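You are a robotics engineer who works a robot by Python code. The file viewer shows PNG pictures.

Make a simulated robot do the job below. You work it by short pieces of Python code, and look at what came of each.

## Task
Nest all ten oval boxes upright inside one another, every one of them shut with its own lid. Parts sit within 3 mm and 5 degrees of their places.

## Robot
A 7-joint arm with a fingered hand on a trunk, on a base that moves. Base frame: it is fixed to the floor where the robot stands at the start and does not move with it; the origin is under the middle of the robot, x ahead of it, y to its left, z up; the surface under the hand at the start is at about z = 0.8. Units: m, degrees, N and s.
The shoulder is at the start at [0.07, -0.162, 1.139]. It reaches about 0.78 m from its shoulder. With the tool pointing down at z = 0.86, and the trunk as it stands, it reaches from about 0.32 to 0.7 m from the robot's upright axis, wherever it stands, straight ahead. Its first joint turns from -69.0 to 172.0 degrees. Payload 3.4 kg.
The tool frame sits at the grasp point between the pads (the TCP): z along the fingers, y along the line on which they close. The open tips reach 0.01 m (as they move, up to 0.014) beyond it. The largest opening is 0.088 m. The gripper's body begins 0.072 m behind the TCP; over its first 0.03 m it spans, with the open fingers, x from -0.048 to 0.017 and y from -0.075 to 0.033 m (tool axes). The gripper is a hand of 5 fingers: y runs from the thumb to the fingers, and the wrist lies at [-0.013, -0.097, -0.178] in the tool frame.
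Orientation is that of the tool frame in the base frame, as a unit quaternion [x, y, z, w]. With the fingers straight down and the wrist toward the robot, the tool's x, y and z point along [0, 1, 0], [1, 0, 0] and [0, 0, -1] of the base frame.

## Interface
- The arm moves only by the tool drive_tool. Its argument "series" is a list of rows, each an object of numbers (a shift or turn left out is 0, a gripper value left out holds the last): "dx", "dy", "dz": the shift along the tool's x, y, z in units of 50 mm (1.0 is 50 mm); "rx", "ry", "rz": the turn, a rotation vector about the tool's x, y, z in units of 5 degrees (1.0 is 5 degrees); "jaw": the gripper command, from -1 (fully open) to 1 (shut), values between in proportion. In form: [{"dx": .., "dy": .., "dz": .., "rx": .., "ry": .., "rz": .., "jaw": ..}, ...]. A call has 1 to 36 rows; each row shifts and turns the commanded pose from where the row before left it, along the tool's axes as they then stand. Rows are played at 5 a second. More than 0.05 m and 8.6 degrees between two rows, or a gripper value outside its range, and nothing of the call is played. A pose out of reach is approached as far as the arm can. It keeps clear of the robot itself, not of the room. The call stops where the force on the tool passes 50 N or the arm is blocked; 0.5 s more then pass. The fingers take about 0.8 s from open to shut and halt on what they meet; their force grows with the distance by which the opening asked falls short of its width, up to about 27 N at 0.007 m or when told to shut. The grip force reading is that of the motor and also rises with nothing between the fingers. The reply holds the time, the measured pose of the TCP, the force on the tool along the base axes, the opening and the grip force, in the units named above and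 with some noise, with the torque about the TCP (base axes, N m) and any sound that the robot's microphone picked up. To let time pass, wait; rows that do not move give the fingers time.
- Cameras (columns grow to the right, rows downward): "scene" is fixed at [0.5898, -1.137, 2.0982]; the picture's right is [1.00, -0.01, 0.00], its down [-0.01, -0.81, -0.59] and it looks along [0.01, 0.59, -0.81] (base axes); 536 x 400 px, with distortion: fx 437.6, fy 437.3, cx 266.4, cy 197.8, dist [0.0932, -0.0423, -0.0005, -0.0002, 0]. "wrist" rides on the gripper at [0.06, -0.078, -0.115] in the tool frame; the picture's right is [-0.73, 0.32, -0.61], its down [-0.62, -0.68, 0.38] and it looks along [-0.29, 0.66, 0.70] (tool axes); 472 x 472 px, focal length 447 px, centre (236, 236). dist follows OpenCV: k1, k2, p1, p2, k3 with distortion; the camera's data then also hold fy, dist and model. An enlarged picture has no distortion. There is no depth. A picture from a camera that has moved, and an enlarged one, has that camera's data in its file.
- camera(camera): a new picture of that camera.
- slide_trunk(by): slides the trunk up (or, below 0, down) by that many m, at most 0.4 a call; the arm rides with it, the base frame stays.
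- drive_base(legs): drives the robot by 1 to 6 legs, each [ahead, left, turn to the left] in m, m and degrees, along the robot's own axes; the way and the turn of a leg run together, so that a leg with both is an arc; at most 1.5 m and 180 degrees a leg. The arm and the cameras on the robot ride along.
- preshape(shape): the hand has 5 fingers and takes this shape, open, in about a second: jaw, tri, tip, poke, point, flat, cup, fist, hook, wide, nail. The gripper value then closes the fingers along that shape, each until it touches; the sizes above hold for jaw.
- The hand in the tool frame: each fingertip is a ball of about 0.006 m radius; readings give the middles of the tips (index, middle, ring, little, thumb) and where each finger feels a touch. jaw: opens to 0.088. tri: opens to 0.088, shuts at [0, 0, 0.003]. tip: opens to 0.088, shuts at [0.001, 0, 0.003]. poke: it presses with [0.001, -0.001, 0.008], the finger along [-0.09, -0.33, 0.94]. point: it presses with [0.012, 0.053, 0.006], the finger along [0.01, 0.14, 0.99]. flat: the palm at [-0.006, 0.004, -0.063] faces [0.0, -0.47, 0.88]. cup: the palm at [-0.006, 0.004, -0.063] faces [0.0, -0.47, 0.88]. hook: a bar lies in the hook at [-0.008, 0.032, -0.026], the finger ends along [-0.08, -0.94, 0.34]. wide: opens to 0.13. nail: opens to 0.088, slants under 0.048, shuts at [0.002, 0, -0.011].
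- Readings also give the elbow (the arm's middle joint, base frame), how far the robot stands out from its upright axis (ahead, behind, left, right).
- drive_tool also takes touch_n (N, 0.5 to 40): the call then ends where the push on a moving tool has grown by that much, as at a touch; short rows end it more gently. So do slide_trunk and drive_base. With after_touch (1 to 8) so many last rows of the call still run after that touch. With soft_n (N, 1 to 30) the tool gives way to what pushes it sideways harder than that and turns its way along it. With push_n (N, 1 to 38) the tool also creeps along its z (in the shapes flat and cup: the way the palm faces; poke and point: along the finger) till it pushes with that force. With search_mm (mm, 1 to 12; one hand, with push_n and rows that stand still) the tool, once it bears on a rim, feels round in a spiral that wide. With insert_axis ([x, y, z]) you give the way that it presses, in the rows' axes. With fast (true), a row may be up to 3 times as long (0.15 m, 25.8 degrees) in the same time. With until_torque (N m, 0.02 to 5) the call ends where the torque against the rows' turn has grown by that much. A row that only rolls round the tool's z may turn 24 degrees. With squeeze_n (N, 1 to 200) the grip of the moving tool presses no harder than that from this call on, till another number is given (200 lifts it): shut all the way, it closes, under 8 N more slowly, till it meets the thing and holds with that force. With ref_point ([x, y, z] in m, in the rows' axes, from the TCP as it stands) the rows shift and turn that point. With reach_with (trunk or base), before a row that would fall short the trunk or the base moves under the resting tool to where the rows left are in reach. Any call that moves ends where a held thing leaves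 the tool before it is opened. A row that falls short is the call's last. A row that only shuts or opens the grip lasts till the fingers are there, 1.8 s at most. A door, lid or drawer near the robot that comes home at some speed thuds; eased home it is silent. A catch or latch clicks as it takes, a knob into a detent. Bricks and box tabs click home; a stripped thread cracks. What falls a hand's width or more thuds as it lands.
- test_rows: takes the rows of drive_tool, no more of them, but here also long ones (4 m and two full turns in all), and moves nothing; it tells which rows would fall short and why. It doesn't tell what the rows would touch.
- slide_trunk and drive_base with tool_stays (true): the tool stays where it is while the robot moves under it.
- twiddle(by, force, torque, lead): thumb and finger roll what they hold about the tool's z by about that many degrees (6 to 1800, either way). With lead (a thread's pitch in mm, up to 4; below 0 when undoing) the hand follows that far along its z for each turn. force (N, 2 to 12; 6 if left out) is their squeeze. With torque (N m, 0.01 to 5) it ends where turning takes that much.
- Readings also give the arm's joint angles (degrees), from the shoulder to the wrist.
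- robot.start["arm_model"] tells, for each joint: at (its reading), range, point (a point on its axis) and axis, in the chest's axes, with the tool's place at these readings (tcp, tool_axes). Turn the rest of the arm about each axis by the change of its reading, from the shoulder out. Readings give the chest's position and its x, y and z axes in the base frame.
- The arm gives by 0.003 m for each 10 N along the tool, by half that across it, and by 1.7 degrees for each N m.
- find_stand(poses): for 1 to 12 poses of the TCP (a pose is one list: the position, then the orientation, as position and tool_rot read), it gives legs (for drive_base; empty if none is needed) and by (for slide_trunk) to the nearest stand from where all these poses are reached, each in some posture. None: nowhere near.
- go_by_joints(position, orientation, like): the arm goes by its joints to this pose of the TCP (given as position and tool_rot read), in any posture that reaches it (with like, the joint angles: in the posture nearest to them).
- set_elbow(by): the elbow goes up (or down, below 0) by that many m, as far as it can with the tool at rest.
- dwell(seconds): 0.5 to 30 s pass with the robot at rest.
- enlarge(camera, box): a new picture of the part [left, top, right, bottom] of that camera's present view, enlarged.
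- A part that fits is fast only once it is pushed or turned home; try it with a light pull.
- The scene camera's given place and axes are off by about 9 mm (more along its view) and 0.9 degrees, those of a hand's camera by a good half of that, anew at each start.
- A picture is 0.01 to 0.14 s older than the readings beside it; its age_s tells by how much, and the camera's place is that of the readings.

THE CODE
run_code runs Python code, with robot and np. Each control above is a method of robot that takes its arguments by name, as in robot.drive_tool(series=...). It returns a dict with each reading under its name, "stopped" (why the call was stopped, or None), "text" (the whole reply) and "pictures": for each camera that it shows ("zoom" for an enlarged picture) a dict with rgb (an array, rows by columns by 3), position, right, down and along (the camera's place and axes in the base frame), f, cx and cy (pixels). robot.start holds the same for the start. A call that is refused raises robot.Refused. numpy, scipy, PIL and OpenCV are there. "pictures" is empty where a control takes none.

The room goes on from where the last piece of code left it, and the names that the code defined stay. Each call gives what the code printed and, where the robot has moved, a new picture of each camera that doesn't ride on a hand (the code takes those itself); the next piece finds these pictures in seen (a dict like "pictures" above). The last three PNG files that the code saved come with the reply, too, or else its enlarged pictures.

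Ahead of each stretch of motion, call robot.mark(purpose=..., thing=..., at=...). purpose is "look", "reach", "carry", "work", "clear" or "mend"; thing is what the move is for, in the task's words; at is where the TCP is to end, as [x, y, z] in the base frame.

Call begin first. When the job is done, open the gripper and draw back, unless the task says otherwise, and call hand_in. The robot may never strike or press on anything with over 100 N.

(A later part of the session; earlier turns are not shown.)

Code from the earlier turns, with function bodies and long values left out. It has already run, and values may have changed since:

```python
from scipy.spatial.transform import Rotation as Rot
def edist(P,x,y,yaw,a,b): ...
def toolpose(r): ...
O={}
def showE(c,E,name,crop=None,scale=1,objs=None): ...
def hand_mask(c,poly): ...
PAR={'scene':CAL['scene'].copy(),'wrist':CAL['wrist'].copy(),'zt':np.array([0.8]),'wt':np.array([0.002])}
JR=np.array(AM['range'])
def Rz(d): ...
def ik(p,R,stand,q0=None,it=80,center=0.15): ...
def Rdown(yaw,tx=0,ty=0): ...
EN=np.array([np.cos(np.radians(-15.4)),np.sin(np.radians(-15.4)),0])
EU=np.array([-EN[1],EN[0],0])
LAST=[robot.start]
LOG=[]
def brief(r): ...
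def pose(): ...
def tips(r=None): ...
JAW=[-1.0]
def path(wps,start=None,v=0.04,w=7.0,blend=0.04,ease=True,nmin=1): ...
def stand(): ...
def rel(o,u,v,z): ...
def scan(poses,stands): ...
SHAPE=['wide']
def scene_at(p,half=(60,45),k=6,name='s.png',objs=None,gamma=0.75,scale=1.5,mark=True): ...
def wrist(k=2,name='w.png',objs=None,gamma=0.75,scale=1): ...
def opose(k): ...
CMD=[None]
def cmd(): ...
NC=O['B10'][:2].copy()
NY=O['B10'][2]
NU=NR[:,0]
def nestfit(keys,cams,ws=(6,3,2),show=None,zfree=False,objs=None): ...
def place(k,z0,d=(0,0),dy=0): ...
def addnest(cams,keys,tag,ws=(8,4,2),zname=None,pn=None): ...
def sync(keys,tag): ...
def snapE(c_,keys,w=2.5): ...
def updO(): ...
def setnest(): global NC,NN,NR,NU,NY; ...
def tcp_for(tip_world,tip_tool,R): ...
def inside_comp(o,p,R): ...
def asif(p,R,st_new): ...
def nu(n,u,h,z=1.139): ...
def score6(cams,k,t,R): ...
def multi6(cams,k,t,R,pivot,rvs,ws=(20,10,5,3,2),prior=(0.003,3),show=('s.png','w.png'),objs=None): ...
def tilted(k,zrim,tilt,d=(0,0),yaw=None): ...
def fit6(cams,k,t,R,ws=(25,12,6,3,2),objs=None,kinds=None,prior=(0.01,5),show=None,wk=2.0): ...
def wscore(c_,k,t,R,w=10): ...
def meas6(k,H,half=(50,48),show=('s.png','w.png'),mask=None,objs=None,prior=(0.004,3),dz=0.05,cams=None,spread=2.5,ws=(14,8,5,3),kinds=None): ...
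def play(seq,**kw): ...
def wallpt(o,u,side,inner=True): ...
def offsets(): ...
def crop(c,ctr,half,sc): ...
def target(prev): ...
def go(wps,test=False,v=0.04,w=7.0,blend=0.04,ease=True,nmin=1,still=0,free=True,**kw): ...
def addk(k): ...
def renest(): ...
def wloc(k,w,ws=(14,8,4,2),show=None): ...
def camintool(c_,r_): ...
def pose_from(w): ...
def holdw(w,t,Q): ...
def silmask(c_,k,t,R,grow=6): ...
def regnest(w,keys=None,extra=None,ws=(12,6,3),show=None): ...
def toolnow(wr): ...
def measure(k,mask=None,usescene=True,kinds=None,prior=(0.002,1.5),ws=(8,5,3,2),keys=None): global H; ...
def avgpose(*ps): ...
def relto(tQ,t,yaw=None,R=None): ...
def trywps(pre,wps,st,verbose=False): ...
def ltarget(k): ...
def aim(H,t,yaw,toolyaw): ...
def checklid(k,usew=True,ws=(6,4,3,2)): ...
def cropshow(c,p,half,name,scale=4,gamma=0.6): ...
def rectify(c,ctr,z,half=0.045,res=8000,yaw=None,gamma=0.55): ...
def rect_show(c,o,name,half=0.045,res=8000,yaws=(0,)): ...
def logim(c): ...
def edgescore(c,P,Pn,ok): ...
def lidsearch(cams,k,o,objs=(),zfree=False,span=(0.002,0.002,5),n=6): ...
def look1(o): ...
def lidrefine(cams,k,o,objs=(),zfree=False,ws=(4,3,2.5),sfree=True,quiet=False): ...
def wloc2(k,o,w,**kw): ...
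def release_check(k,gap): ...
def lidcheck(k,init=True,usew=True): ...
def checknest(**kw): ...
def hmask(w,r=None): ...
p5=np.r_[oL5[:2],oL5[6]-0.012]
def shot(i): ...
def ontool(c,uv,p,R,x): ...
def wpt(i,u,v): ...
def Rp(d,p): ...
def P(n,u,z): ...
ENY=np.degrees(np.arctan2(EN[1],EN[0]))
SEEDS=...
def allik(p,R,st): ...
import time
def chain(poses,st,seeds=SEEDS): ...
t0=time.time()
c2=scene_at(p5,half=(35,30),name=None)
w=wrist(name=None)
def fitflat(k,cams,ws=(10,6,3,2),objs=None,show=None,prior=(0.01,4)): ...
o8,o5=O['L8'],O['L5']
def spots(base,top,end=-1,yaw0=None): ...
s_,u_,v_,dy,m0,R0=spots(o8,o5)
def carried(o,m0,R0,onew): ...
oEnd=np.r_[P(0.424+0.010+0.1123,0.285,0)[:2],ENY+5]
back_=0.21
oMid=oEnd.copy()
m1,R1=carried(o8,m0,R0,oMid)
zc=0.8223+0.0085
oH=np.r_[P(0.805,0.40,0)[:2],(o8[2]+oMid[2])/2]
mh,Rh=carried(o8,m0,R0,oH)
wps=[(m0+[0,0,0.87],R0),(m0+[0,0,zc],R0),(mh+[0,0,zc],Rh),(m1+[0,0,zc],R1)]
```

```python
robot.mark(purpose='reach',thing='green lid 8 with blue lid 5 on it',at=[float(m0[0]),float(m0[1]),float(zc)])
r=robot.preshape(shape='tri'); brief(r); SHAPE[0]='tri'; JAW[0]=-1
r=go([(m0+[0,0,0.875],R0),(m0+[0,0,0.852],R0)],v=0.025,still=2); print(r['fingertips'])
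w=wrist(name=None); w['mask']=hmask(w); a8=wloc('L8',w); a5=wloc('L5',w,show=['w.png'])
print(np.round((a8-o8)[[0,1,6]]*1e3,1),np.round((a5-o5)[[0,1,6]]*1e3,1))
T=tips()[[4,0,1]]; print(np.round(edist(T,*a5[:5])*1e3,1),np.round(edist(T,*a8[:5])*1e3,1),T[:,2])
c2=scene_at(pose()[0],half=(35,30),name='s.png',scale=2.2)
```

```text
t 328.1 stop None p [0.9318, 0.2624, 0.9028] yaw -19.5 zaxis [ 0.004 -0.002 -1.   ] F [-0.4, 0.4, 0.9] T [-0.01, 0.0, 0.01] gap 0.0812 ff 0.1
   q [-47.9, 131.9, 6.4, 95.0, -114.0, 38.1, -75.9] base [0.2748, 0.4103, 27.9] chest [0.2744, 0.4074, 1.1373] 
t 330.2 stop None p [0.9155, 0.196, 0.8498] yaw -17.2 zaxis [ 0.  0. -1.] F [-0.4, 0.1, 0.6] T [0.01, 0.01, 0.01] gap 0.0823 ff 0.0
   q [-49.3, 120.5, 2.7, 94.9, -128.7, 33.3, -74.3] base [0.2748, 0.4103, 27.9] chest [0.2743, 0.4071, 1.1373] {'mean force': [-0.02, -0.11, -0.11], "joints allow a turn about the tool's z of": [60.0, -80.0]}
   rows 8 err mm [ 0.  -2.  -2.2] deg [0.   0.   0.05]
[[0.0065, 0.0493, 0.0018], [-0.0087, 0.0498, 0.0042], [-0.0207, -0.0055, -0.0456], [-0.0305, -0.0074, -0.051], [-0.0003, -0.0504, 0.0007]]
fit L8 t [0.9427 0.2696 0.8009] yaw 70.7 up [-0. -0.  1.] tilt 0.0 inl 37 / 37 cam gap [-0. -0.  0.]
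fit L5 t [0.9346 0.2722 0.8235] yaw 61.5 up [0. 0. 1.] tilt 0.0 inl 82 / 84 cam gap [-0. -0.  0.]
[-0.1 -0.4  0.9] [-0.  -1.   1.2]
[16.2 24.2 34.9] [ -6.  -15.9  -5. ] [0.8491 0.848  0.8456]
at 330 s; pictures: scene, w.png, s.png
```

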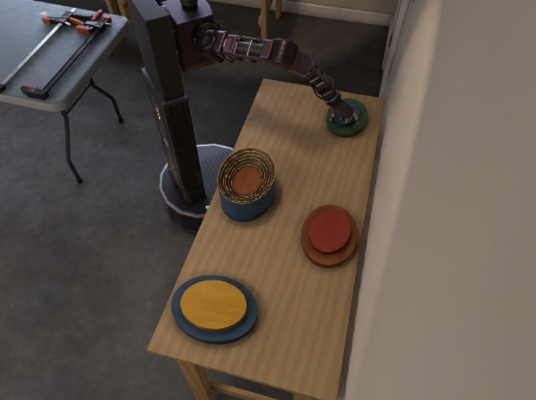

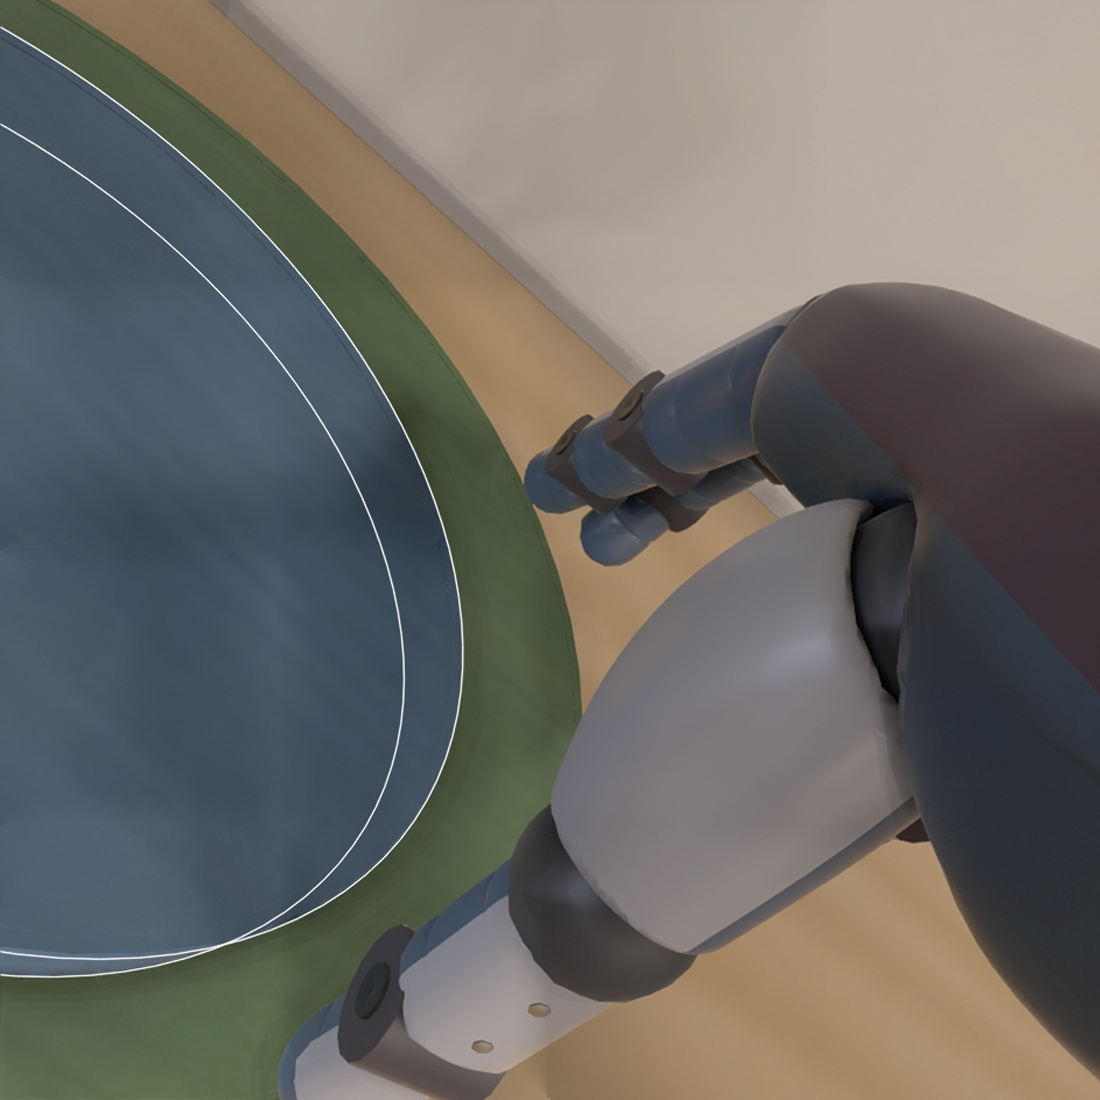

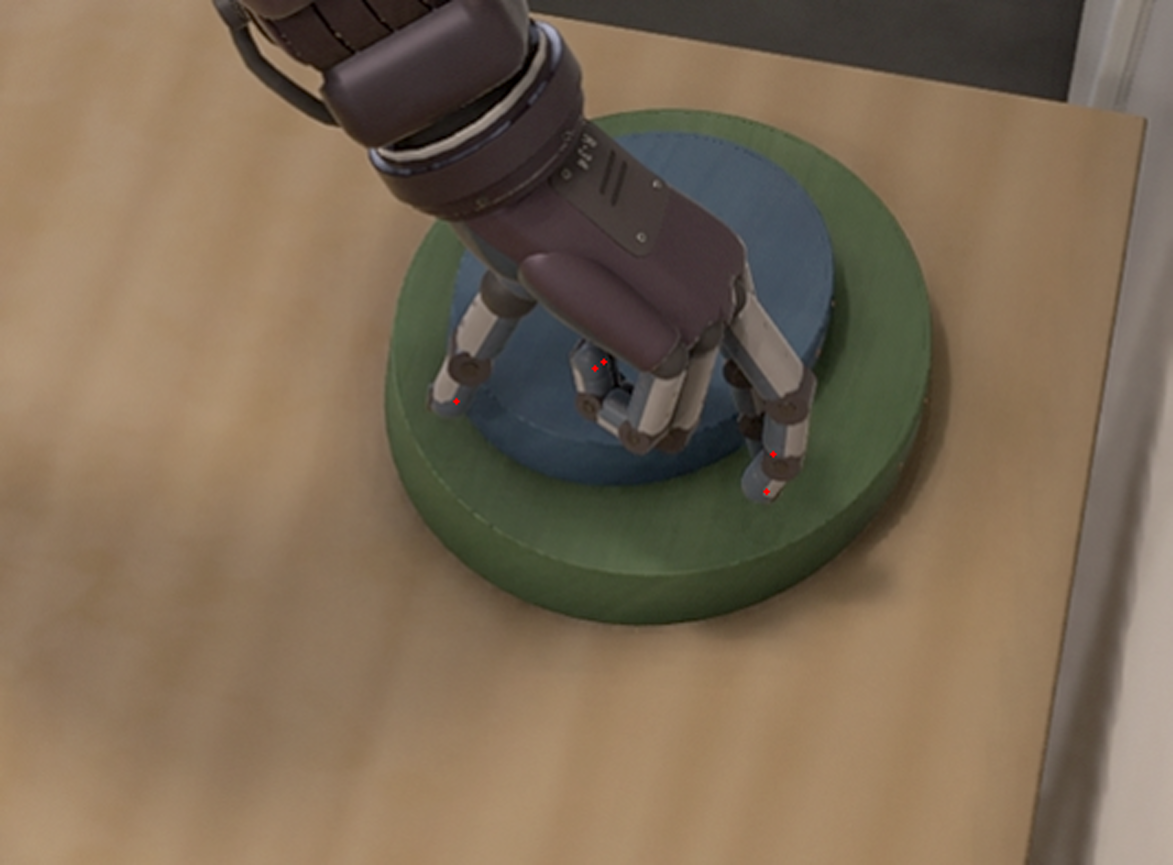

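```python
R0=R0@Rot.from_euler('XY',[-0.7,-5],degrees=True).as_matrix()
m0=m0+0.0012*R0[:,0]*[1,1,0]
r=go([(m0+[0,0,0.836],R0)],v=0.01,ease=False)
r=go([(m0+[0,0,0.826],R0)],v=0.002,ease=False,touch_n=4)
r=robot.drive_tool(series=[dict(dz=0)]*4,push_n=6); brief(r); CMD[0]=None; print(r['fingertips'])
```

```text
t 331.0 stop None p [0.9168, 0.2002, 0.8367] yaw -17.1 zaxis [-0.008 -0.09  -0.996] F [-0.2, -0.4, 0.3] T [0.02, 0.0, 0.0] gap 0.0823 ff 0.1
   q [-55.4, 124.3, 5.4, 93.7, -129.8, 36.8, -71.7] base [0.2748, 0.4103, 27.9] chest [0.2743, 0.4071, 1.1373] {"joints allow a turn about the tool's z of": [50.0, -80.0]}
   rows 2 err mm [1.  1.1 0.7] deg [-0.19 -0.35  0.17]
t 332.8 stop stopped in row 6: the force on the tool changed by as much as was asked; the commanded pose now lies on the row's line, as far along as the tool got p [0.9157, 0.1995, 0.831] yaw -17.3 zaxis [-0.005 -0.091 -0.996] F [-0.4, 1.0, 1.2] T [-0.02, -0.04, -0.02] gap 0.0823 ff 0.1
   q [-56.9, 123.9, 6.2, 93.2, -131.1, 36.7, -70.7] base [0.2748, 0.4103, 27.9] chest [0.2754, 0.408, 1.138] {'touch': [None, [-0.0026, 0.0533, 0.0087], None, None, [-0.0002, -0.0499, 0.0066]], "joints allow a turn about the tool's z of": [40.0, -80.0], 'stopped in row 6': "the force on the tool changed by as much as was asked; the commanded pose now lies on the row's line, as far along as the tool got"}
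   rows 6 err mm [-0.1  0.4  5. ] deg [-0.22 -0.52  0.01]
t 334.1 stop None p [0.9153, 0.1989, 0.8304] yaw -17.3 zaxis [-0.008 -0.087 -0.996] F [-0.9, 0.9, 6.8] T [-0.01, 0.0, -0.01] gap 0.082 ff 0.0
   q [-57.0, 124.0, 6.2, 93.0, -130.9, 36.5, -70.7] base [0.2748, 0.4103, 28.0] chest [0.2731, 0.4081, 1.1371] {'mean force': [-0.51, -0.28, 4.4], 'touch': [None, [-0.0045, 0.0536, 0.0091], None, None, [0.0024, -0.0518, 0.0065]], "joints allow a turn about the tool's z of": [40.0, -70.0]}
[[0.0065, 0.0493, 0.0018], [-0.0072, 0.0515, 0.0023], [-0.0207, -0.0055, -0.0456], [-0.0305, -0.0074, -0.051], [0.0008, -0.0483, 0.0024]]
at 334 s; pictures: scene
```

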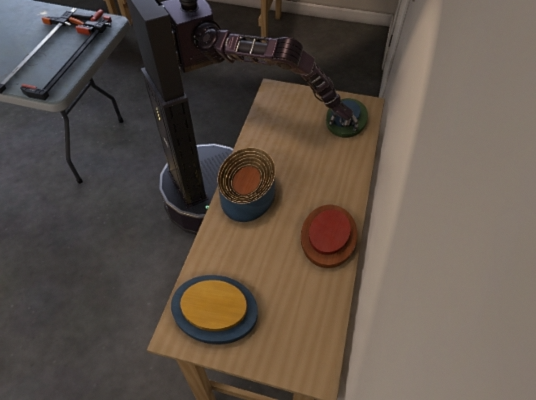

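```python
r=robot.drive_tool(series=[dict(ry=-14/5/3)]*3+[dict(dz=0)]*3,ref_point=[0.002,0,0.008],push_n=6); brief(r); CMD[0]=None; print(r['fingertips'])
c2=scene_at(pose()[0],half=(35,30),name='s.png',scale=2.2,objs={k:O[k] for k in('L5','L8')})
```

```text
t 338.0 stop None p [0.9165, 0.2017, 0.8313] yaw -17.3 zaxis [-0.083 -0.313 -0.946] F [0.5, 0.2, 7.7] T [0.03, 0.07, -0.04] gap 0.0762 ff 0.1
   q [-62.4, 135.3, 5.2, 89.5, -119.5, 43.4, -76.9] base [0.2748, 0.4103, 27.9] chest [0.2733, 0.4084, 1.137] {'mean force': [-0.22, 0.95, 6.63], 'touch': [[0.0091, 0.0542, 0.0057], None, None, None, [0.0041, -0.0533, 0.0069]], "joints allow a turn about the tool's z of": [10.0, -70.0]}
[[0.0072, 0.0507, 0.0021], [-0.0069, 0.0499, 0.0025], [-0.0207, -0.0055, -0.0456], [-0.0305, -0.0074, -0.051], [-0.0001, -0.047, 0.0012]]
at 338 s; pictures: scene, s.png
```

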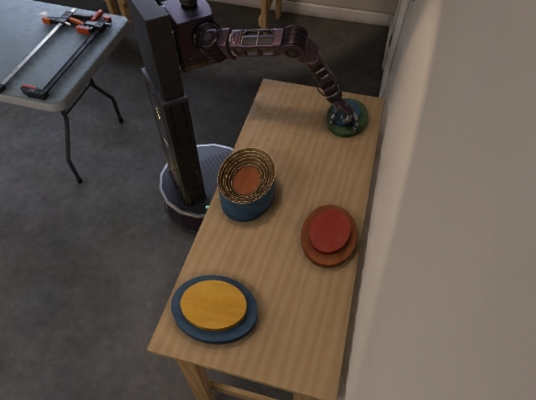

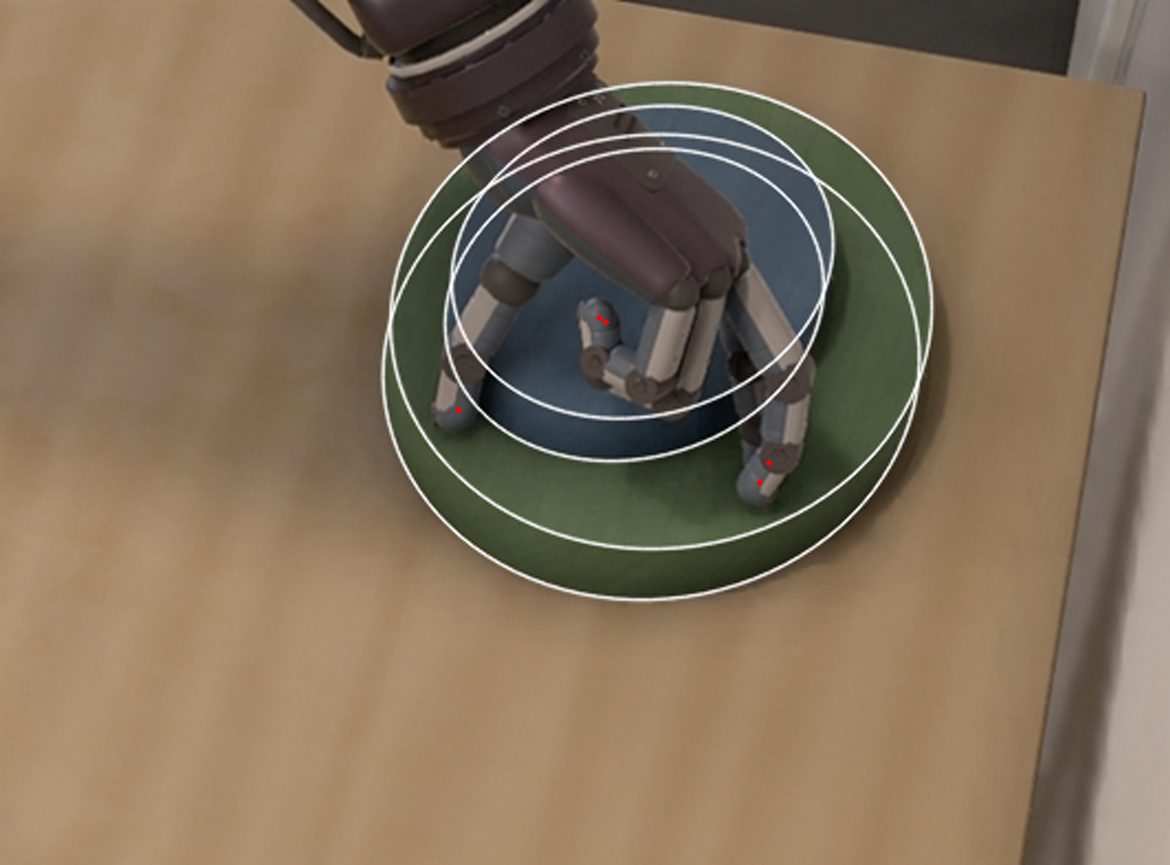

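```python
pc,Rc=pose(); CMD[0]=None
def dragpose(o_from,p_from,R_from,o_to):
    m,R=carried(o_from,p_from*[1,1,0],R_from,o_to); return m+[0,0,p_from[2]],R
oA_=o8.copy()[:3]; oB_=oA_+0.6*(oH-oA_)
wps=[dragpose(oA_,pc,Rc,oB_),dragpose(oA_,pc,Rc,oH),dragpose(oA_,pc,Rc,oMid)]
go(wps,test=True,v=0.02,w=5)
robot.mark(purpose='carry',thing='green lid 8 with blue lid 5 on it, to the table edge',at=[float(x) for x in dragpose(oA_,pc,Rc,oEnd)[0]])
ax=[float(x) for x in Rc.T@[0,0,-1]]
r=go(wps[:1],v=0.02,w=5,push_n=6,insert_axis=ax,still=1)
def track(keys,pred,half=(40,34),ws=(16,10,6,3,2)):
    """keys from the top down; pred: predicted x,y,yaw of the lowest one"""
    b=O[keys[-1]].copy()
    for k in keys: O[k][:2]=pred[:2]+(Rz(pred[2]-b[2])@np.r_[O[k][:2]-b[:2],0])[:2]; O[k][2]+=pred[2]-b[2]
    c2=scene_at(np.r_[pred[:2],0.83],half=half,name=None); pr={k:O[k].copy() for k in keys}
    for i,k in enumerate(keys):
        ob=[j for j in keys[:i]]
        o=lidsearch([c2],k,O[k],objs=ob,span=(0.012,0.012,10),n=4) if ws else O[k]
        O[k]=lidrefine([c2],k,o,objs=ob,quiet=True); d=O[k]-pr[k]
        print('==',k,'n %.4f u %.4f yaw %.1f; off plan %.1f %.1f mm %.1f deg'%(O[k][:2]@EN[:2],O[k][:2]@EU[:2],O[k][2],d[:2]@EN[:2]*1e3,d[:2]@EU[:2]*1e3,d[2]))
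    v=dict(c2); v['rgb']=(255*(c2['rgb']/255.)**.7).astype(np.uint8); showE(v,{},'s.png',objs={k:O[k] for k in keys},scale=2); return c2
c2=track(['L5','L8'],oB_)
```

```text
19 every row is in reach
t 342.8 stop None p [0.8537, 0.1587, 0.8263] yaw -42.0 zaxis [-0.204 -0.25  -0.946] F [-0.5, 0.5, -0.3] T [-0.02, 0.0, -0.03] gap 0.0858 ff 0.1
   q [-59.4, 131.8, 2.7, 96.2, -110.4, 55.8, -63.4] base [0.2748, 0.4103, 27.9] chest [0.2744, 0.4084, 1.1378] {"joints allow a turn about the tool's z of": [20.0, -110.0]}
   rows 8 err mm [-0.7 -1.  -5. ] deg [-0.03 -0.16 -0.42]
L5 score 27.6/180 along 416.7 far 287.5 yaw -29.2 ztop 0.8405
L5 score 27.3/180 along 416.9 far 287.9 yaw -29.7 ztop 0.8405
L5 score 25.2/180 along 429.2 far 281.3 yaw -44.0 ztop 0.8405
== L5 n 0.8213 u 0.4394 yaw 47.7; off plan 11.0 -9.3 mm 10.5 deg
L8 score 23.5/180 along 426.7 far 297.1 yaw -36.8 ztop 0.8223
L8 score 23.1/180 along 425.9 far 296.7 yaw -38.5 ztop 0.8223
L8 score 23.0/180 along 435.8 far 293.6 yaw -38.4 ztop 0.8223
== L8 n 0.8307 u 0.4506 yaw 38.5; off plan 12.8 6.3 mm -7.8 deg
at 343 s; pictures: scene, s.png
```

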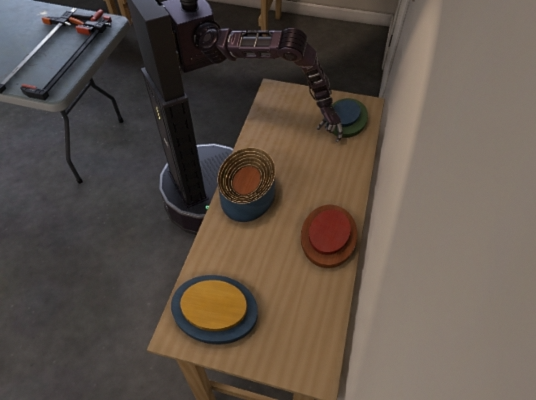

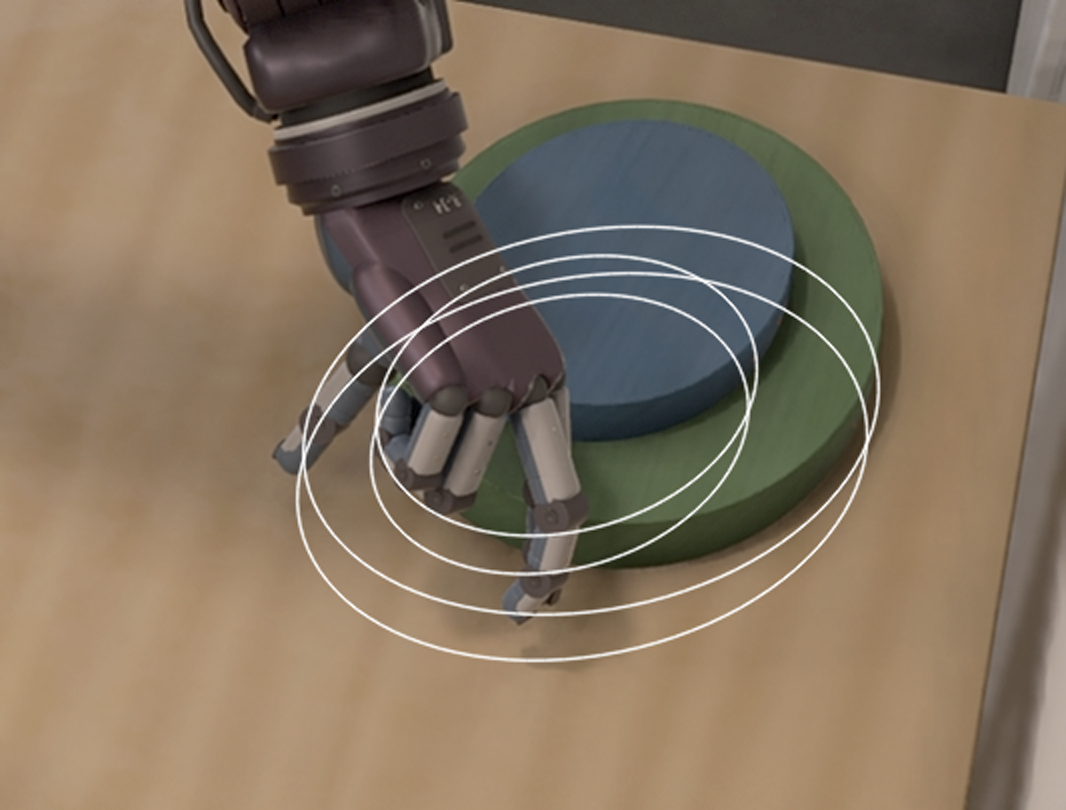

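```python
import inspect
O['L5'][:2]=P(0.8285,0.5115,0)[:2]; O['L5'][2]=61.5
O['L8'][:2]=P(0.8373,0.5107,0)[:2]; O['L8'][2]=70.7
c=scene_at(np.r_[O['L8'][:2],0.83],half=(50,40),name='s.png',objs={k:O[k] for k in('L5','L8')},scale=2)
cw=wrist(name='w.png',objs={k:O[k] for k in('L5','L8')})
r=robot.camera(camera='scene')
from PIL import Image
Image.fromarray(r['pictures']['scene']['rgb']).resize((1072,800),Image.LANCZOS).save('full.png')
```

```text
at 343 s; pictures: s.png, w.png, full.png
```

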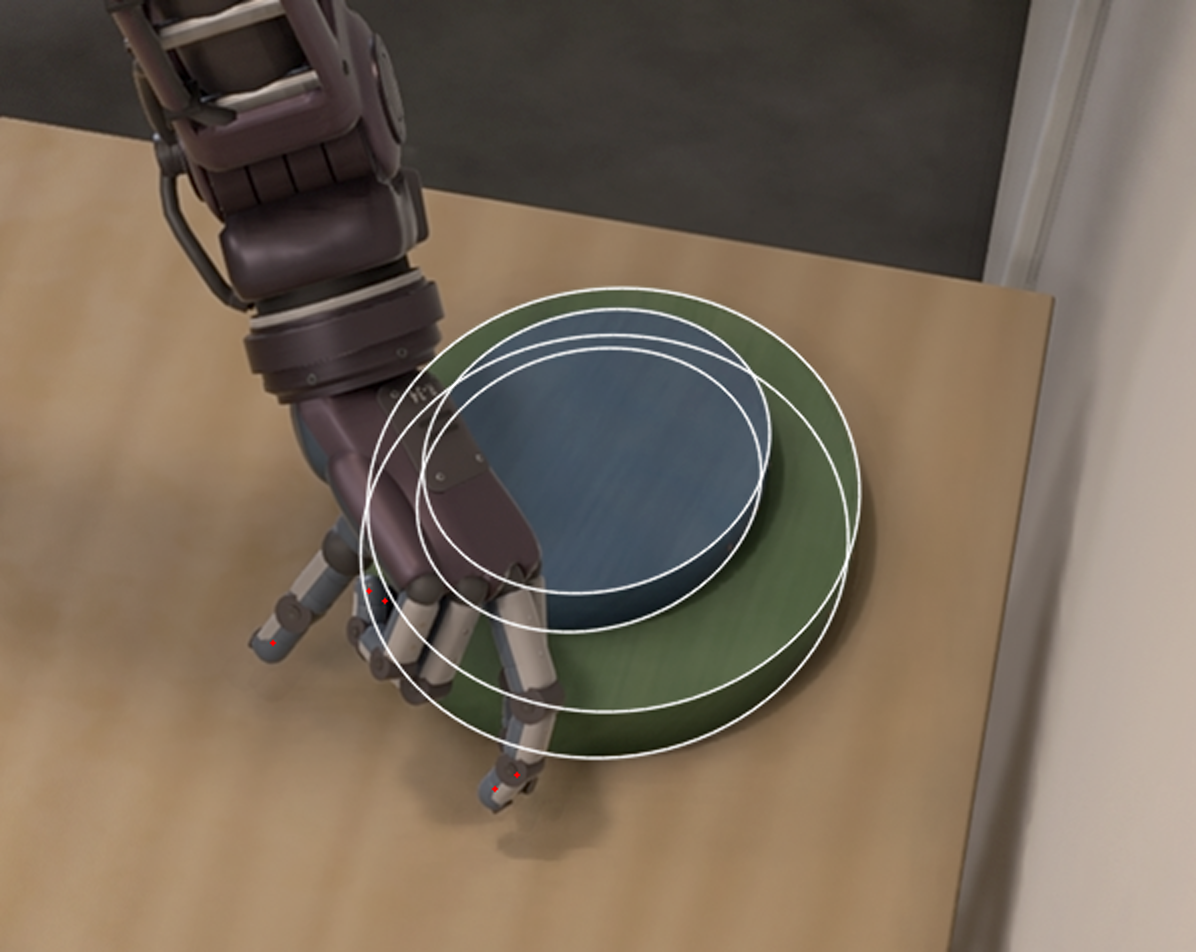

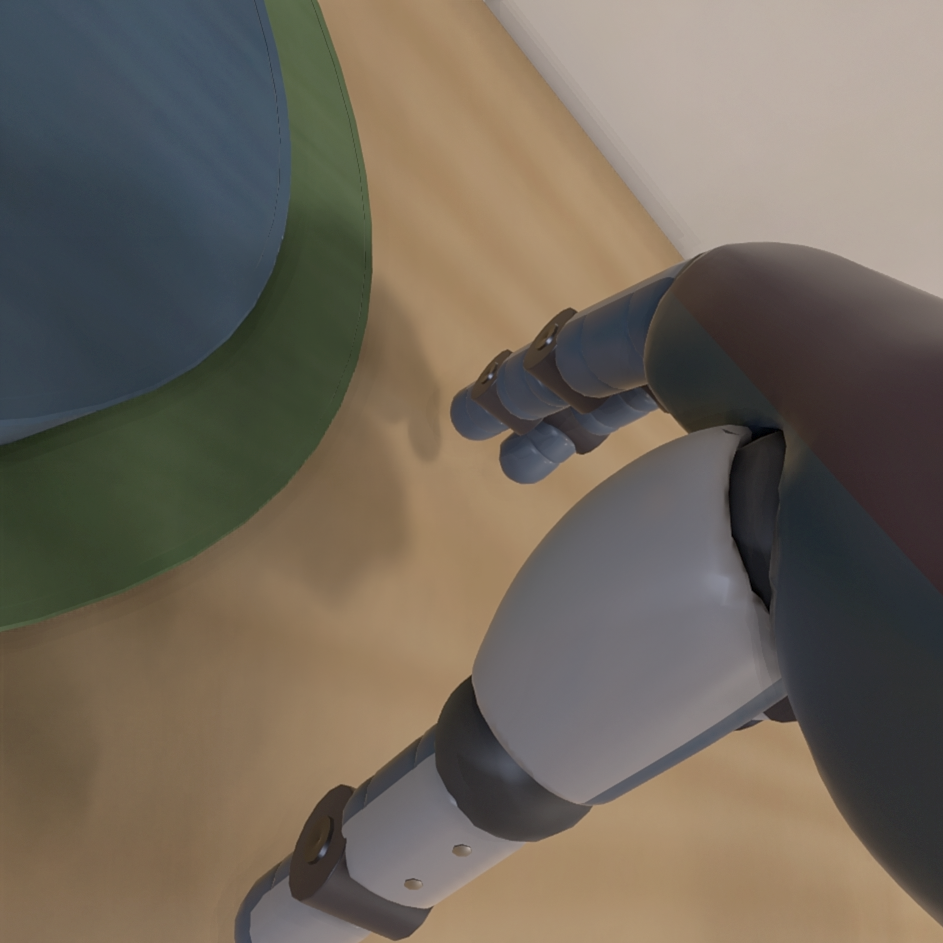

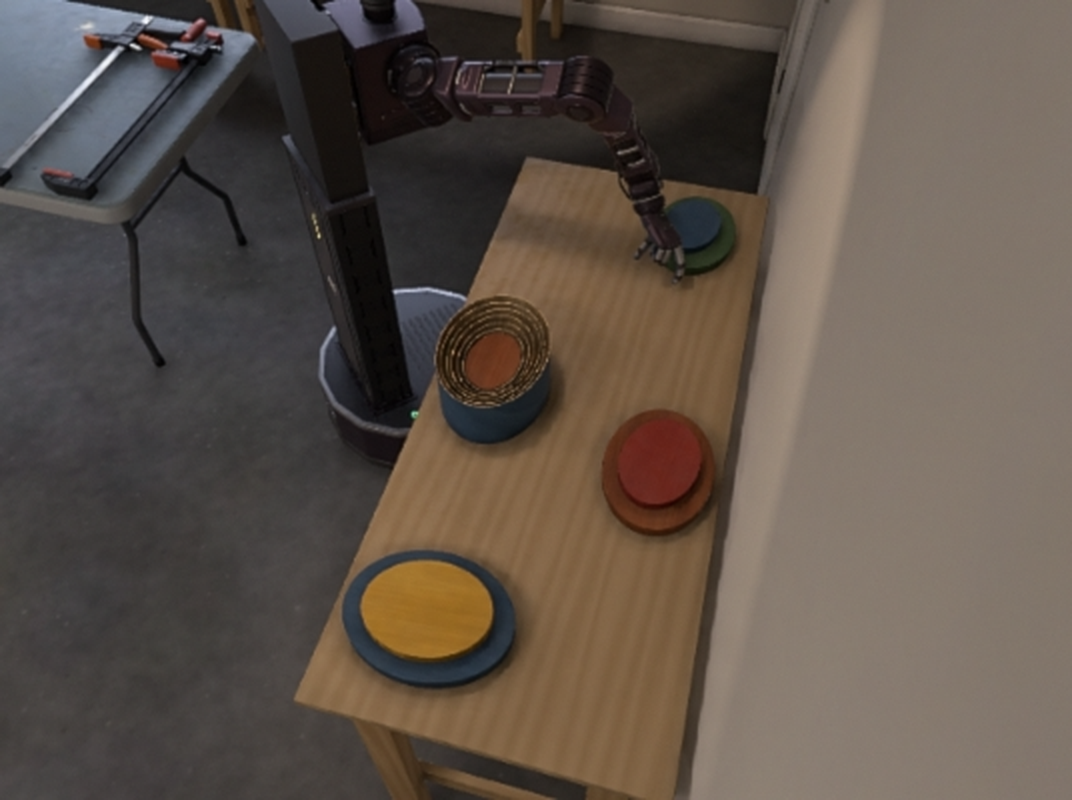

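```python
print(len(LOG))
for r in LOG[-22:]:
    p,R=toolpose(r)
    print(r['time_s'],np.round(p,4),'yaw %.0f'%np.degrees(np.arctan2(R[1,1],R[0,1])),np.round(R[:,2],2),'F',r['wrist_force'],'gap',r['finger_gap'],'ff',r['finger_force'],[ (k,r[k]) for k in r if 'touch' in k],np.round(np.array(r['fingertips'])*1000).astype(int).tolist())
print(LOG[-1].keys())
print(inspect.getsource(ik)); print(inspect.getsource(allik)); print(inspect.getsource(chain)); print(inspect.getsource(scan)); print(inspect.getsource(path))
```

```text
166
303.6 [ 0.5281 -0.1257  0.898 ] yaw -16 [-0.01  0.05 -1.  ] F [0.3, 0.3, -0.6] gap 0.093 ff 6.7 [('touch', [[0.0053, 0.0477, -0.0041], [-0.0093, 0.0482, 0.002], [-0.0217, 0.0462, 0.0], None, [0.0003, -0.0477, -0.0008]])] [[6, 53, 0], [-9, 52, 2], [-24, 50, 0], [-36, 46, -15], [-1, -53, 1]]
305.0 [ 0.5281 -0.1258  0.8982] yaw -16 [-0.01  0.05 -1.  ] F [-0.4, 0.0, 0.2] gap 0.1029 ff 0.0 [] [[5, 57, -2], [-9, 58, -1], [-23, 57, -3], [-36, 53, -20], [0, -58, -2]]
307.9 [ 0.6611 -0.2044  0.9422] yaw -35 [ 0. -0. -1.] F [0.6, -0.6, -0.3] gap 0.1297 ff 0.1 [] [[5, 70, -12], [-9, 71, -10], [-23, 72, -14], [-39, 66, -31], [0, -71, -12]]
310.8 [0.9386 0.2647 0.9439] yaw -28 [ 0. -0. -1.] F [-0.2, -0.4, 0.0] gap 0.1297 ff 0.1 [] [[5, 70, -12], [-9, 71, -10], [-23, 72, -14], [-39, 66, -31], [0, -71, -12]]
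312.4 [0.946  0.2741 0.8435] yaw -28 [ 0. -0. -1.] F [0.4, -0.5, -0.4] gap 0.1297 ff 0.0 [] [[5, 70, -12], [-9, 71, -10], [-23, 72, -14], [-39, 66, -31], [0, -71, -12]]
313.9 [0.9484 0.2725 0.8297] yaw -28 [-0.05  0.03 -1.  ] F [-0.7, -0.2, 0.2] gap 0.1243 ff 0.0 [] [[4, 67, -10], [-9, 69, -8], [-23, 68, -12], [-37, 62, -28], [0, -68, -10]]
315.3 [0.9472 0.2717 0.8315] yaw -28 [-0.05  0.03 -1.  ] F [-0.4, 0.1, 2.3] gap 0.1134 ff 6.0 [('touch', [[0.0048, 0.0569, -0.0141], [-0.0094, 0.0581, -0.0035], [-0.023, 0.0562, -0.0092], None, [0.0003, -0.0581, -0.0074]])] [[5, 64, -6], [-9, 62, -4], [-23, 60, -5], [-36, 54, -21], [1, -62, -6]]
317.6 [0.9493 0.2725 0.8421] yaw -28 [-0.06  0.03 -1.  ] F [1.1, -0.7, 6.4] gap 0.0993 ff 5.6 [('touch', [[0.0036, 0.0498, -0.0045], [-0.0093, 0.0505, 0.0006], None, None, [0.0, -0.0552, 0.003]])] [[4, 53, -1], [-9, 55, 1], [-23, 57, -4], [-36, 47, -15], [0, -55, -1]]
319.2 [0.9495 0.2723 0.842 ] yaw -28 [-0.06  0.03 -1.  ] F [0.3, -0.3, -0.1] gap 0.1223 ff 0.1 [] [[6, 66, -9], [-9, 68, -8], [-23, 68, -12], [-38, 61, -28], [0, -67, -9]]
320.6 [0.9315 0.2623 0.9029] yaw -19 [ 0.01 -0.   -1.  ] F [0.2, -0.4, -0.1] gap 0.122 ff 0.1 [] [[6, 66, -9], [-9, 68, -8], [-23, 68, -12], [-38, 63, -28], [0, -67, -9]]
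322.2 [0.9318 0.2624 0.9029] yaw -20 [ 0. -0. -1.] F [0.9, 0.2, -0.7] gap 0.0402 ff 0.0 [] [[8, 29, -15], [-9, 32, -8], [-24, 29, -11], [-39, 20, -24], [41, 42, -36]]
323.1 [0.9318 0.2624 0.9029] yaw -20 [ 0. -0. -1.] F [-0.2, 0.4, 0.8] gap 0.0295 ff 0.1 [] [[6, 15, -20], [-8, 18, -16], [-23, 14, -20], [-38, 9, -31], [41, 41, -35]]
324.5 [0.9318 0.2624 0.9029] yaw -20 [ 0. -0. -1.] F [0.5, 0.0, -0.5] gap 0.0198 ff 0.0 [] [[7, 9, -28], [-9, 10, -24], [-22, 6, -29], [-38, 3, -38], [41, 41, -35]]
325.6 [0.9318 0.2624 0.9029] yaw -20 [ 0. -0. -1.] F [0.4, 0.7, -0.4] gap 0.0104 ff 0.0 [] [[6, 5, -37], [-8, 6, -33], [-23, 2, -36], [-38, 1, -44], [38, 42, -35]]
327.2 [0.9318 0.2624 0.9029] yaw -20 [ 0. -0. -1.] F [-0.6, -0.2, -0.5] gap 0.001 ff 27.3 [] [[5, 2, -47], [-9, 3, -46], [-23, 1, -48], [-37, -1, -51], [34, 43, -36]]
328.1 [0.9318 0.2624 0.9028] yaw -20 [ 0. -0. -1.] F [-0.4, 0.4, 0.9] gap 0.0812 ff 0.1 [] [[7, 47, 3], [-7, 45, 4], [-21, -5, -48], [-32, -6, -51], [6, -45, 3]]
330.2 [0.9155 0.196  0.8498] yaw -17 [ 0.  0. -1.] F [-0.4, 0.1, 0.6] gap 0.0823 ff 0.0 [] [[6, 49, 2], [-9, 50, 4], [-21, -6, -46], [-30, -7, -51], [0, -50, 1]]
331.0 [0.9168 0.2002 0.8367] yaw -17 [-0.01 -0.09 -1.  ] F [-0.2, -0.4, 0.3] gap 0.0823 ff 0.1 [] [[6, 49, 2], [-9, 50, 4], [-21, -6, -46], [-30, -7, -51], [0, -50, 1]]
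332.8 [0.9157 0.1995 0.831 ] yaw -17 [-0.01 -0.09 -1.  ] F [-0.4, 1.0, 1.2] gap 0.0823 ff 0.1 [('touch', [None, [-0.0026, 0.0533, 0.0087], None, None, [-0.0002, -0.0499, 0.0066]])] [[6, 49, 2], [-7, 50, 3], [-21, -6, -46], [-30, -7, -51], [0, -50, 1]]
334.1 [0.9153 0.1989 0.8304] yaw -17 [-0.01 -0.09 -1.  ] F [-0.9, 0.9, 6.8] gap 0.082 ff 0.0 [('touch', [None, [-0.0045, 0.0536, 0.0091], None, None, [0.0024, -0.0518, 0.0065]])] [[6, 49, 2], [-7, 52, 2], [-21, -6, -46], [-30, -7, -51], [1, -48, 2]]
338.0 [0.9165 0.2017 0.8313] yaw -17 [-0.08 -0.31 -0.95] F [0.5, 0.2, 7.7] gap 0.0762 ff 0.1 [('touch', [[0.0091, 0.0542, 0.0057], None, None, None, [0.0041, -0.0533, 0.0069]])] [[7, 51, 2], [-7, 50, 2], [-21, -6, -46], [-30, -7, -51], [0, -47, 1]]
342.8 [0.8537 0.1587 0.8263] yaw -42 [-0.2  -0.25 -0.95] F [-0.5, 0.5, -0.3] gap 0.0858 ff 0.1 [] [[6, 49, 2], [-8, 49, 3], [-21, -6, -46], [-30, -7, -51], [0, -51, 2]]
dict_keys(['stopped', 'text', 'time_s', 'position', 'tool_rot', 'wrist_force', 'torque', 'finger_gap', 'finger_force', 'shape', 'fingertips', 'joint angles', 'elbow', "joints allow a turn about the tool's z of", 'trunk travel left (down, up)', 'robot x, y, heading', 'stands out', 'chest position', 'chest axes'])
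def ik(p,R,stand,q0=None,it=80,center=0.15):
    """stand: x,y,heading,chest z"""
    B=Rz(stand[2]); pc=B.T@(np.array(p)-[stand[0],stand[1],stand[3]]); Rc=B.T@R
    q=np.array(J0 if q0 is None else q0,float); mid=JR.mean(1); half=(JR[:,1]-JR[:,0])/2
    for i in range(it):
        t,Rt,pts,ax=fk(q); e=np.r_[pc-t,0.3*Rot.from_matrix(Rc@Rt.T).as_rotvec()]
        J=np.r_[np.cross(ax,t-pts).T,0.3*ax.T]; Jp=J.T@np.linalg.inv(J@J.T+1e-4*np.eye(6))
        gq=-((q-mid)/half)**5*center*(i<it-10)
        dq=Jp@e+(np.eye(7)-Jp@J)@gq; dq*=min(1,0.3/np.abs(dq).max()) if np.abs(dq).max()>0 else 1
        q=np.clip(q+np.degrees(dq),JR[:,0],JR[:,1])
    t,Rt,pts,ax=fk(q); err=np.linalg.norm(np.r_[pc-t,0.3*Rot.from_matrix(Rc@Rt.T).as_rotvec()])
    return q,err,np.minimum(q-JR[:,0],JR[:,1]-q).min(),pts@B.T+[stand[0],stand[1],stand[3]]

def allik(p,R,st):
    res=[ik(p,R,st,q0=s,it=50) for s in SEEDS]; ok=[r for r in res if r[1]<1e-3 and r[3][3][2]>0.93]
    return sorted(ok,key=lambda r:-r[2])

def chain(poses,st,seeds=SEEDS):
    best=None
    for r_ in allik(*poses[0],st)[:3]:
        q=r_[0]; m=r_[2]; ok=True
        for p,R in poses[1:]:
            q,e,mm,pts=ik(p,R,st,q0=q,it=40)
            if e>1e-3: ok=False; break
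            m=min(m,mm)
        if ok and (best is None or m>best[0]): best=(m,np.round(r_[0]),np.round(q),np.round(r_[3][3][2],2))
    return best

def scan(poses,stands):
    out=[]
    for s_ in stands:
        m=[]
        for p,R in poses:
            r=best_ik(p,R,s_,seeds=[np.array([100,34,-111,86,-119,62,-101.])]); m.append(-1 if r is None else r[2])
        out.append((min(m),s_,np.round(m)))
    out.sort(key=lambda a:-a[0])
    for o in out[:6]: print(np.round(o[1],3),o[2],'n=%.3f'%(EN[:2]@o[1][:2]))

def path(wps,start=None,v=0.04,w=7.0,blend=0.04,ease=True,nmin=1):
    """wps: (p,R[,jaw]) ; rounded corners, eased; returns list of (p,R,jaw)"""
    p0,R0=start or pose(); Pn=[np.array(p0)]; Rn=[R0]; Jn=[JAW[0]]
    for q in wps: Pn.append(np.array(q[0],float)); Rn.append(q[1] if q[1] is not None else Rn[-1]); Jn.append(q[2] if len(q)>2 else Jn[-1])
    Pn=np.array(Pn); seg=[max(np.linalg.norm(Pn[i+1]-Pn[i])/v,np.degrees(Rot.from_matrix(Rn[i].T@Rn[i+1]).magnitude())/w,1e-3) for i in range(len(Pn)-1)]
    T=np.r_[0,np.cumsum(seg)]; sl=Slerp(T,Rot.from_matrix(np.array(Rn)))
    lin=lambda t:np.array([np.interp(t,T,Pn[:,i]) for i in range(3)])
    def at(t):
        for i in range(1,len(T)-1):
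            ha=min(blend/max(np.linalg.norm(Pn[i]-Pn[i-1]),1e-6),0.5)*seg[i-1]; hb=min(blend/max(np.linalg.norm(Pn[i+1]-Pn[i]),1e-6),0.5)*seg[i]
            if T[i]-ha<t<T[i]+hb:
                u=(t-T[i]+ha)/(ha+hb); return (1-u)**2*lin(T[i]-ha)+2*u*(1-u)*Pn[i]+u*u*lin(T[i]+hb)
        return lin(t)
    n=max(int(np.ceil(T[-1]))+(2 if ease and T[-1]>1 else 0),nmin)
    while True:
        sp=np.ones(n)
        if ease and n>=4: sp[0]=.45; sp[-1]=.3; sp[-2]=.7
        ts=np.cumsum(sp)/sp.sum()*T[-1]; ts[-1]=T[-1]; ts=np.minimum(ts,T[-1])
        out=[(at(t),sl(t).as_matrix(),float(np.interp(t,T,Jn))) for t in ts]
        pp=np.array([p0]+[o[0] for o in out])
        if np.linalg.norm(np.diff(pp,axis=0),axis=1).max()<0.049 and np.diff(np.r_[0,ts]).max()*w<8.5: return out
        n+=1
at 343 s; pictures: none, as the robot has not moved
```

```python
from scipy.optimize import brentq
def forkpts(a,b,tm,D,r=0.006):
    """two contacts about the middle param tm (rad), ball centres D apart"""
    def pt(t):
        p=np.array([a*np.cos(t),b*np.sin(t)]); n=np.array([np.cos(t)/a,np.sin(t)/b]); n/=np.linalg.norm(n); return p,n
    f=lambda d:np.linalg.norm((pt(tm+d)[0]+r*pt(tm+d)[1])-(pt(tm-d)[0]+r*pt(tm-d)[1]))-D
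    d=brentq(f,0.05,1.5); return pt(tm-d),pt(tm+d)
def wrench(a,b,beta,k):
    t=np.linspace(0,2*np.pi,48,endpoint=False); p=np.c_[a*np.cos(t),b*np.sin(t)]
    v=np.array([np.cos(beta),np.sin(beta)])+k*np.c_[-p[:,1],p[:,0]]; v/=np.linalg.norm(v,axis=1)[:,None]
    return np.r_[v.mean(0),(p[:,0]*v[:,1]-p[:,1]*v[:,0]).mean()]
def needmu(C,W):
    (p1,n1),(p2,n2)=C; d=(p2-p1)/np.linalg.norm(p2-p1)
    A=np.array([[1,0,1,0],[0,1,0,1],[-p1[1],p1[0],-p2[1],p2[0]]]); f=np.linalg.lstsq(A,W,rcond=None)[0]
    s=np.linspace(-3,3,601)[:,None]; f1=f[:2]+s*d; f2=f[2:]-s*d
    def mu(f,n):
        N=-(f@n); T=np.abs(f@np.array([-n[1],n[0]])); return np.where(N>1e-6,T/np.maximum(N,1e-6),9)
    return np.maximum(mu(f1,n1),mu(f2,n2)).min()
def pathmu(a,b,tm,D,psi,head,L):
    """psi(s),head(s) in deg (base frame), s in 0..1"""
    C=forkpts(a,b,np.radians(tm),D); ss=np.linspace(0,1,9); out=[]; pos=np.zeros(2)
    for s in ss:
        k=np.radians(psi(s+1e-3)-psi(s-1e-3))/2e-3/L; out.append(needmu(C,wrench(a,b,np.radians(head(s)-psi(s)),k)))
    for s in np.linspace(0.0125,0.9875,40): pos+=L/40*np.array([np.cos(np.radians(head(s))),np.sin(np.radians(head(s)))])
    return np.array(out),pos@EN[:2],pos@EU[:2]
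a8,b8=O['L8'][3:5]
res=[]
for rot in (41,50):
  res=[]
  for tm in (-60,-70,-80,-90,-100,-110,-120):
    for h0 in (150,164.6,180,195):
      for hm in (150,157,164.6):
        h1=2*hm-h0
        for fl in (0,0.4,0.8):
            psi=lambda s:70.7-rot*(s+fl*s*(1-s)); head=lambda s:h0+(h1-h0)*s
            m,dn,du=pathmu(a8,b8,tm,0.141,psi,head,0.38); res.append((round(m.max(),2),tm,h0,round(h1),fl,round(dn,3),round(du,3)))
  res.sort(); print(rot); [print(r) for r in res[:5]]; print([r for r in res if abs(r[-1])<0.01][:4])
```

```text
41
(np.float64(0.07), -60, 164.6, 135, 0, np.float64(-0.364), np.float64(0.095))
(np.float64(0.07), -60, 164.6, 135, 0.4, np.float64(-0.364), np.float64(0.095))
(np.float64(0.08), -70, 164.6, 135, 0.4, np.float64(-0.364), np.float64(0.095))
(np.float64(0.09), -70, 164.6, 135, 0, np.float64(-0.364), np.float64(0.095))
(np.float64(0.09), -60, 164.6, 135, 0.8, np.float64(-0.364), np.float64(0.095))
[(np.float64(0.12), -60, 180, 149, 0, np.float64(-0.375), np.float64(0.0)), (np.float64(0.12), -60, 180, 149, 0.4, np.float64(-0.375), np.float64(0.0)), (np.float64(0.13), -60, 164.6, 165, 0.8, np.float64(-0.38), np.float64(0.0)), (np.float64(0.13), -60, 195, 134, 0, np.float64(-0.362), np.float64(0.0))]
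50
(np.float64(0.1), -60, 164.6, 135, 0.4, np.float64(-0.364), np.float64(0.095))
(np.float64(0.1), -60, 180, 120, 0, np.float64(-0.351), np.float64(0.091))
(np.float64(0.11), -60, 180, 134, 0, np.float64(-0.367), np.float64(0.049))
(np.float64(0.12), -70, 180, 120, 0, np.float64(-0.351), np.float64(0.091))
(np.float64(0.12), -60, 164.6, 135, 0, np.float64(-0.364), np.float64(0.095))
[(np.float64(0.15), -60, 180, 149, 0.4, np.float64(-0.375), np.float64(0.0)), (np.float64(0.15), -60, 195, 134, 0, np.float64(-0.362), np.float64(0.0)), (np.float64(0.17), -60, 164.6, 165, 0.8, np.float64(-0.38), np.float64(0.0)), (np.float64(0.17), -60, 180, 149, 0, np.float64(-0.375), np.float64(0.0))]
at 343 s; pictures: none, as the robot has not moved
```

```python
WT=np.array([[5,70,-12],[0,-71,-12]])/1000.   # index, thumb in 'wide' open
def forkpose(c,psi,a,b,tm,zt,roll=18,back=0.0,r=0.010,T=WT):
    """tool pose with index and thumb on the skirt; lid lies on the tool's +x side"""
    R0=Rdown(0,0,roll); q=T@R0.T; D=np.linalg.norm((q[0]-q[1])[:2])
    (p1,n1),(p2,n2)=forkpts(a,b,np.radians(tm),D,r); th=np.r_[c[:2],0]+Rz(psi)@np.r_[p1+r*n1,0]; ix=np.r_[c[:2],0]+Rz(psi)@np.r_[p2+r*n2,0]
    yaw=np.degrees(np.arctan2(*(ix-th)[1::-1])-np.arctan2(*(q[0]-q[1])[1::-1])); R=Rdown(yaw,0,roll)
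    p=(ix+th)/2+[0,0,zt]-R@T.mean(0); ax=Rz(yaw+90)[:,0]
    return p-back*ax,R
p,R=forkpose(O['L8'],70.7,a8,b8,-70,0.816,roll=-18); print(np.round(R,2),p, (p+R@[-0.013,-0.097,-0.178])@EN,(p+WT@R.T)@EN,(p+WT@R.T)@EU,(p+WT@R.T)[:,2], (p+R@[0.06,-0.078,-0.115]))
def pushpath(o,rot,h0,h1,L,N=12,fl=0.4):
    out=[(o[:2].copy(),o[2])]; pos=o[:2].copy()
    for i in range(N):
        s=(i+.5)/N; h=np.radians(h0+(h1-h0)*s); pos=pos+L/N*np.array([np.cos(h),np.sin(h)]); s=(i+1)/N; out.append((pos,o[2]+rot*(s+fl*s*(1-s))))
    return out
for tm in (-60,-70,-80):
    print(tm,np.round(pathmu(a8,b8,tm,0.141,lambda s:70.7-46*(s+.4*s*(1-s)),lambda s:172-22*s,0.27)[0],2), 'straight after',needmu(forkpts(a8,b8,np.radians(tm),0.141),wrench(a8,b8,np.radians(164.6-24.7),0)))
pp=pushpath(O['L8'],-46,172,150,0.27); print([(round(c@EN[:2],3),round(c@EU[:2],3),round(y)) for c,y in pp])
st=stand(); print(st,st[:2]@EN[:2],st[:2]@EU[:2])
for tm in (-70,-80):
    ps=[forkpose(c,y,a8,b8,tm,0.816,roll=-18) for c,y in pp]
    for s_ in [st,nu(0.156,0.469,10),nu(0.156,0.469,45),nu(0.156,0.35,28),nu(0.1,0.35,28),nu(0.156,0.3,10),nu(0.156,0.3,45),nu(0.156,0.469,28,1.25)]:
        print(tm,np.round(s_,2),chain(ps[::2],s_))
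print(LAST[0]['joint angles'],JR)
```

```text
[[-0.95  0.1   0.31]
 [ 0.09  1.   -0.03]
 [-0.31  0.   -0.95]] [1.0285448  0.27753058 0.80535986] 0.8925017637288402 [0.89759826 0.92641145] [0.60822155 0.47011502] [0.81522746 0.81677254] [0.92883842 0.20884681 0.89619034]
-60 [0.15 0.15 0.15 0.16 0.15 0.15 0.15 0.14 0.14] straight after 0.1136013646562242
-70 [0.14 0.16 0.17 0.17 0.18 0.18 0.19 0.18 0.18] straight after 0.18454641651905535
-80 [0.16 0.18 0.2  0.21 0.22 0.22 0.23 0.22 0.23] straight after 0.25038666018600825
[(np.float64(0.837), np.float64(0.511), 71), (np.float64(0.815), np.float64(0.508), 65), (np.float64(0.793), np.float64(0.506), 60), (np.float64(0.77), np.float64(0.505), 56), (np.float64(0.748), np.float64(0.505), 51), (np.float64(0.725), np.float64(0.505), 47), (np.float64(0.703), np.float64(0.506), 43), (np.float64(0.68), np.float64(0.508), 39), (np.float64(0.658), np.float64(0.51), 36), (np.float64(0.636), np.float64(0.514), 33), (np.float64(0.613), np.float64(0.518), 30), (np.float64(0.591), np.float64(0.522), 27), (np.float64(0.569), np.float64(0.528), 25)]
(0.2744, 0.4084, np.float64(27.94880001646621), 1.1378) 0.15609466054022708 0.46660516172759087
-70 [ 0.27  0.41 27.95  1.14] None
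-70 [ 0.27  0.41 10.    1.14] None
-70 [ 0.27  0.41 45.    1.14] None
-70 [ 0.24  0.3  28.    1.14] None
-70 [ 0.19  0.31 28.    1.14] None
-70 [ 0.23  0.25 10.    1.14] None
-70 [ 0.23  0.25 45.    1.14] None
-70 [ 0.27  0.41 28.    1.25] None
-80 [ 0.27  0.41 27.95  1.14] None
-80 [ 0.27  0.41 10.    1.14] None
-80 [ 0.27  0.41 45.    1.14] None
-80 [ 0.24  0.3  28.    1.14] None
-80 [ 0.19  0.31 28.    1.14] None
-80 [ 0.23  0.25 10.    1.14] None
-80 [ 0.23  0.25 45.    1.14] None
-80 [ 0.27  0.41 28.    1.25] None
[-59.4, 131.8, 2.7, 96.2, -110.4, 55.8, -63.4] [[ -66.  170.]
 [ -23.  147.]
 [-147.  147.]
 [   2.  144.]
 [-164.  164.]
 [ -81.   81.]
 [-172.  172.]]
at 343 s; pictures: none, as the robot has not moved
```

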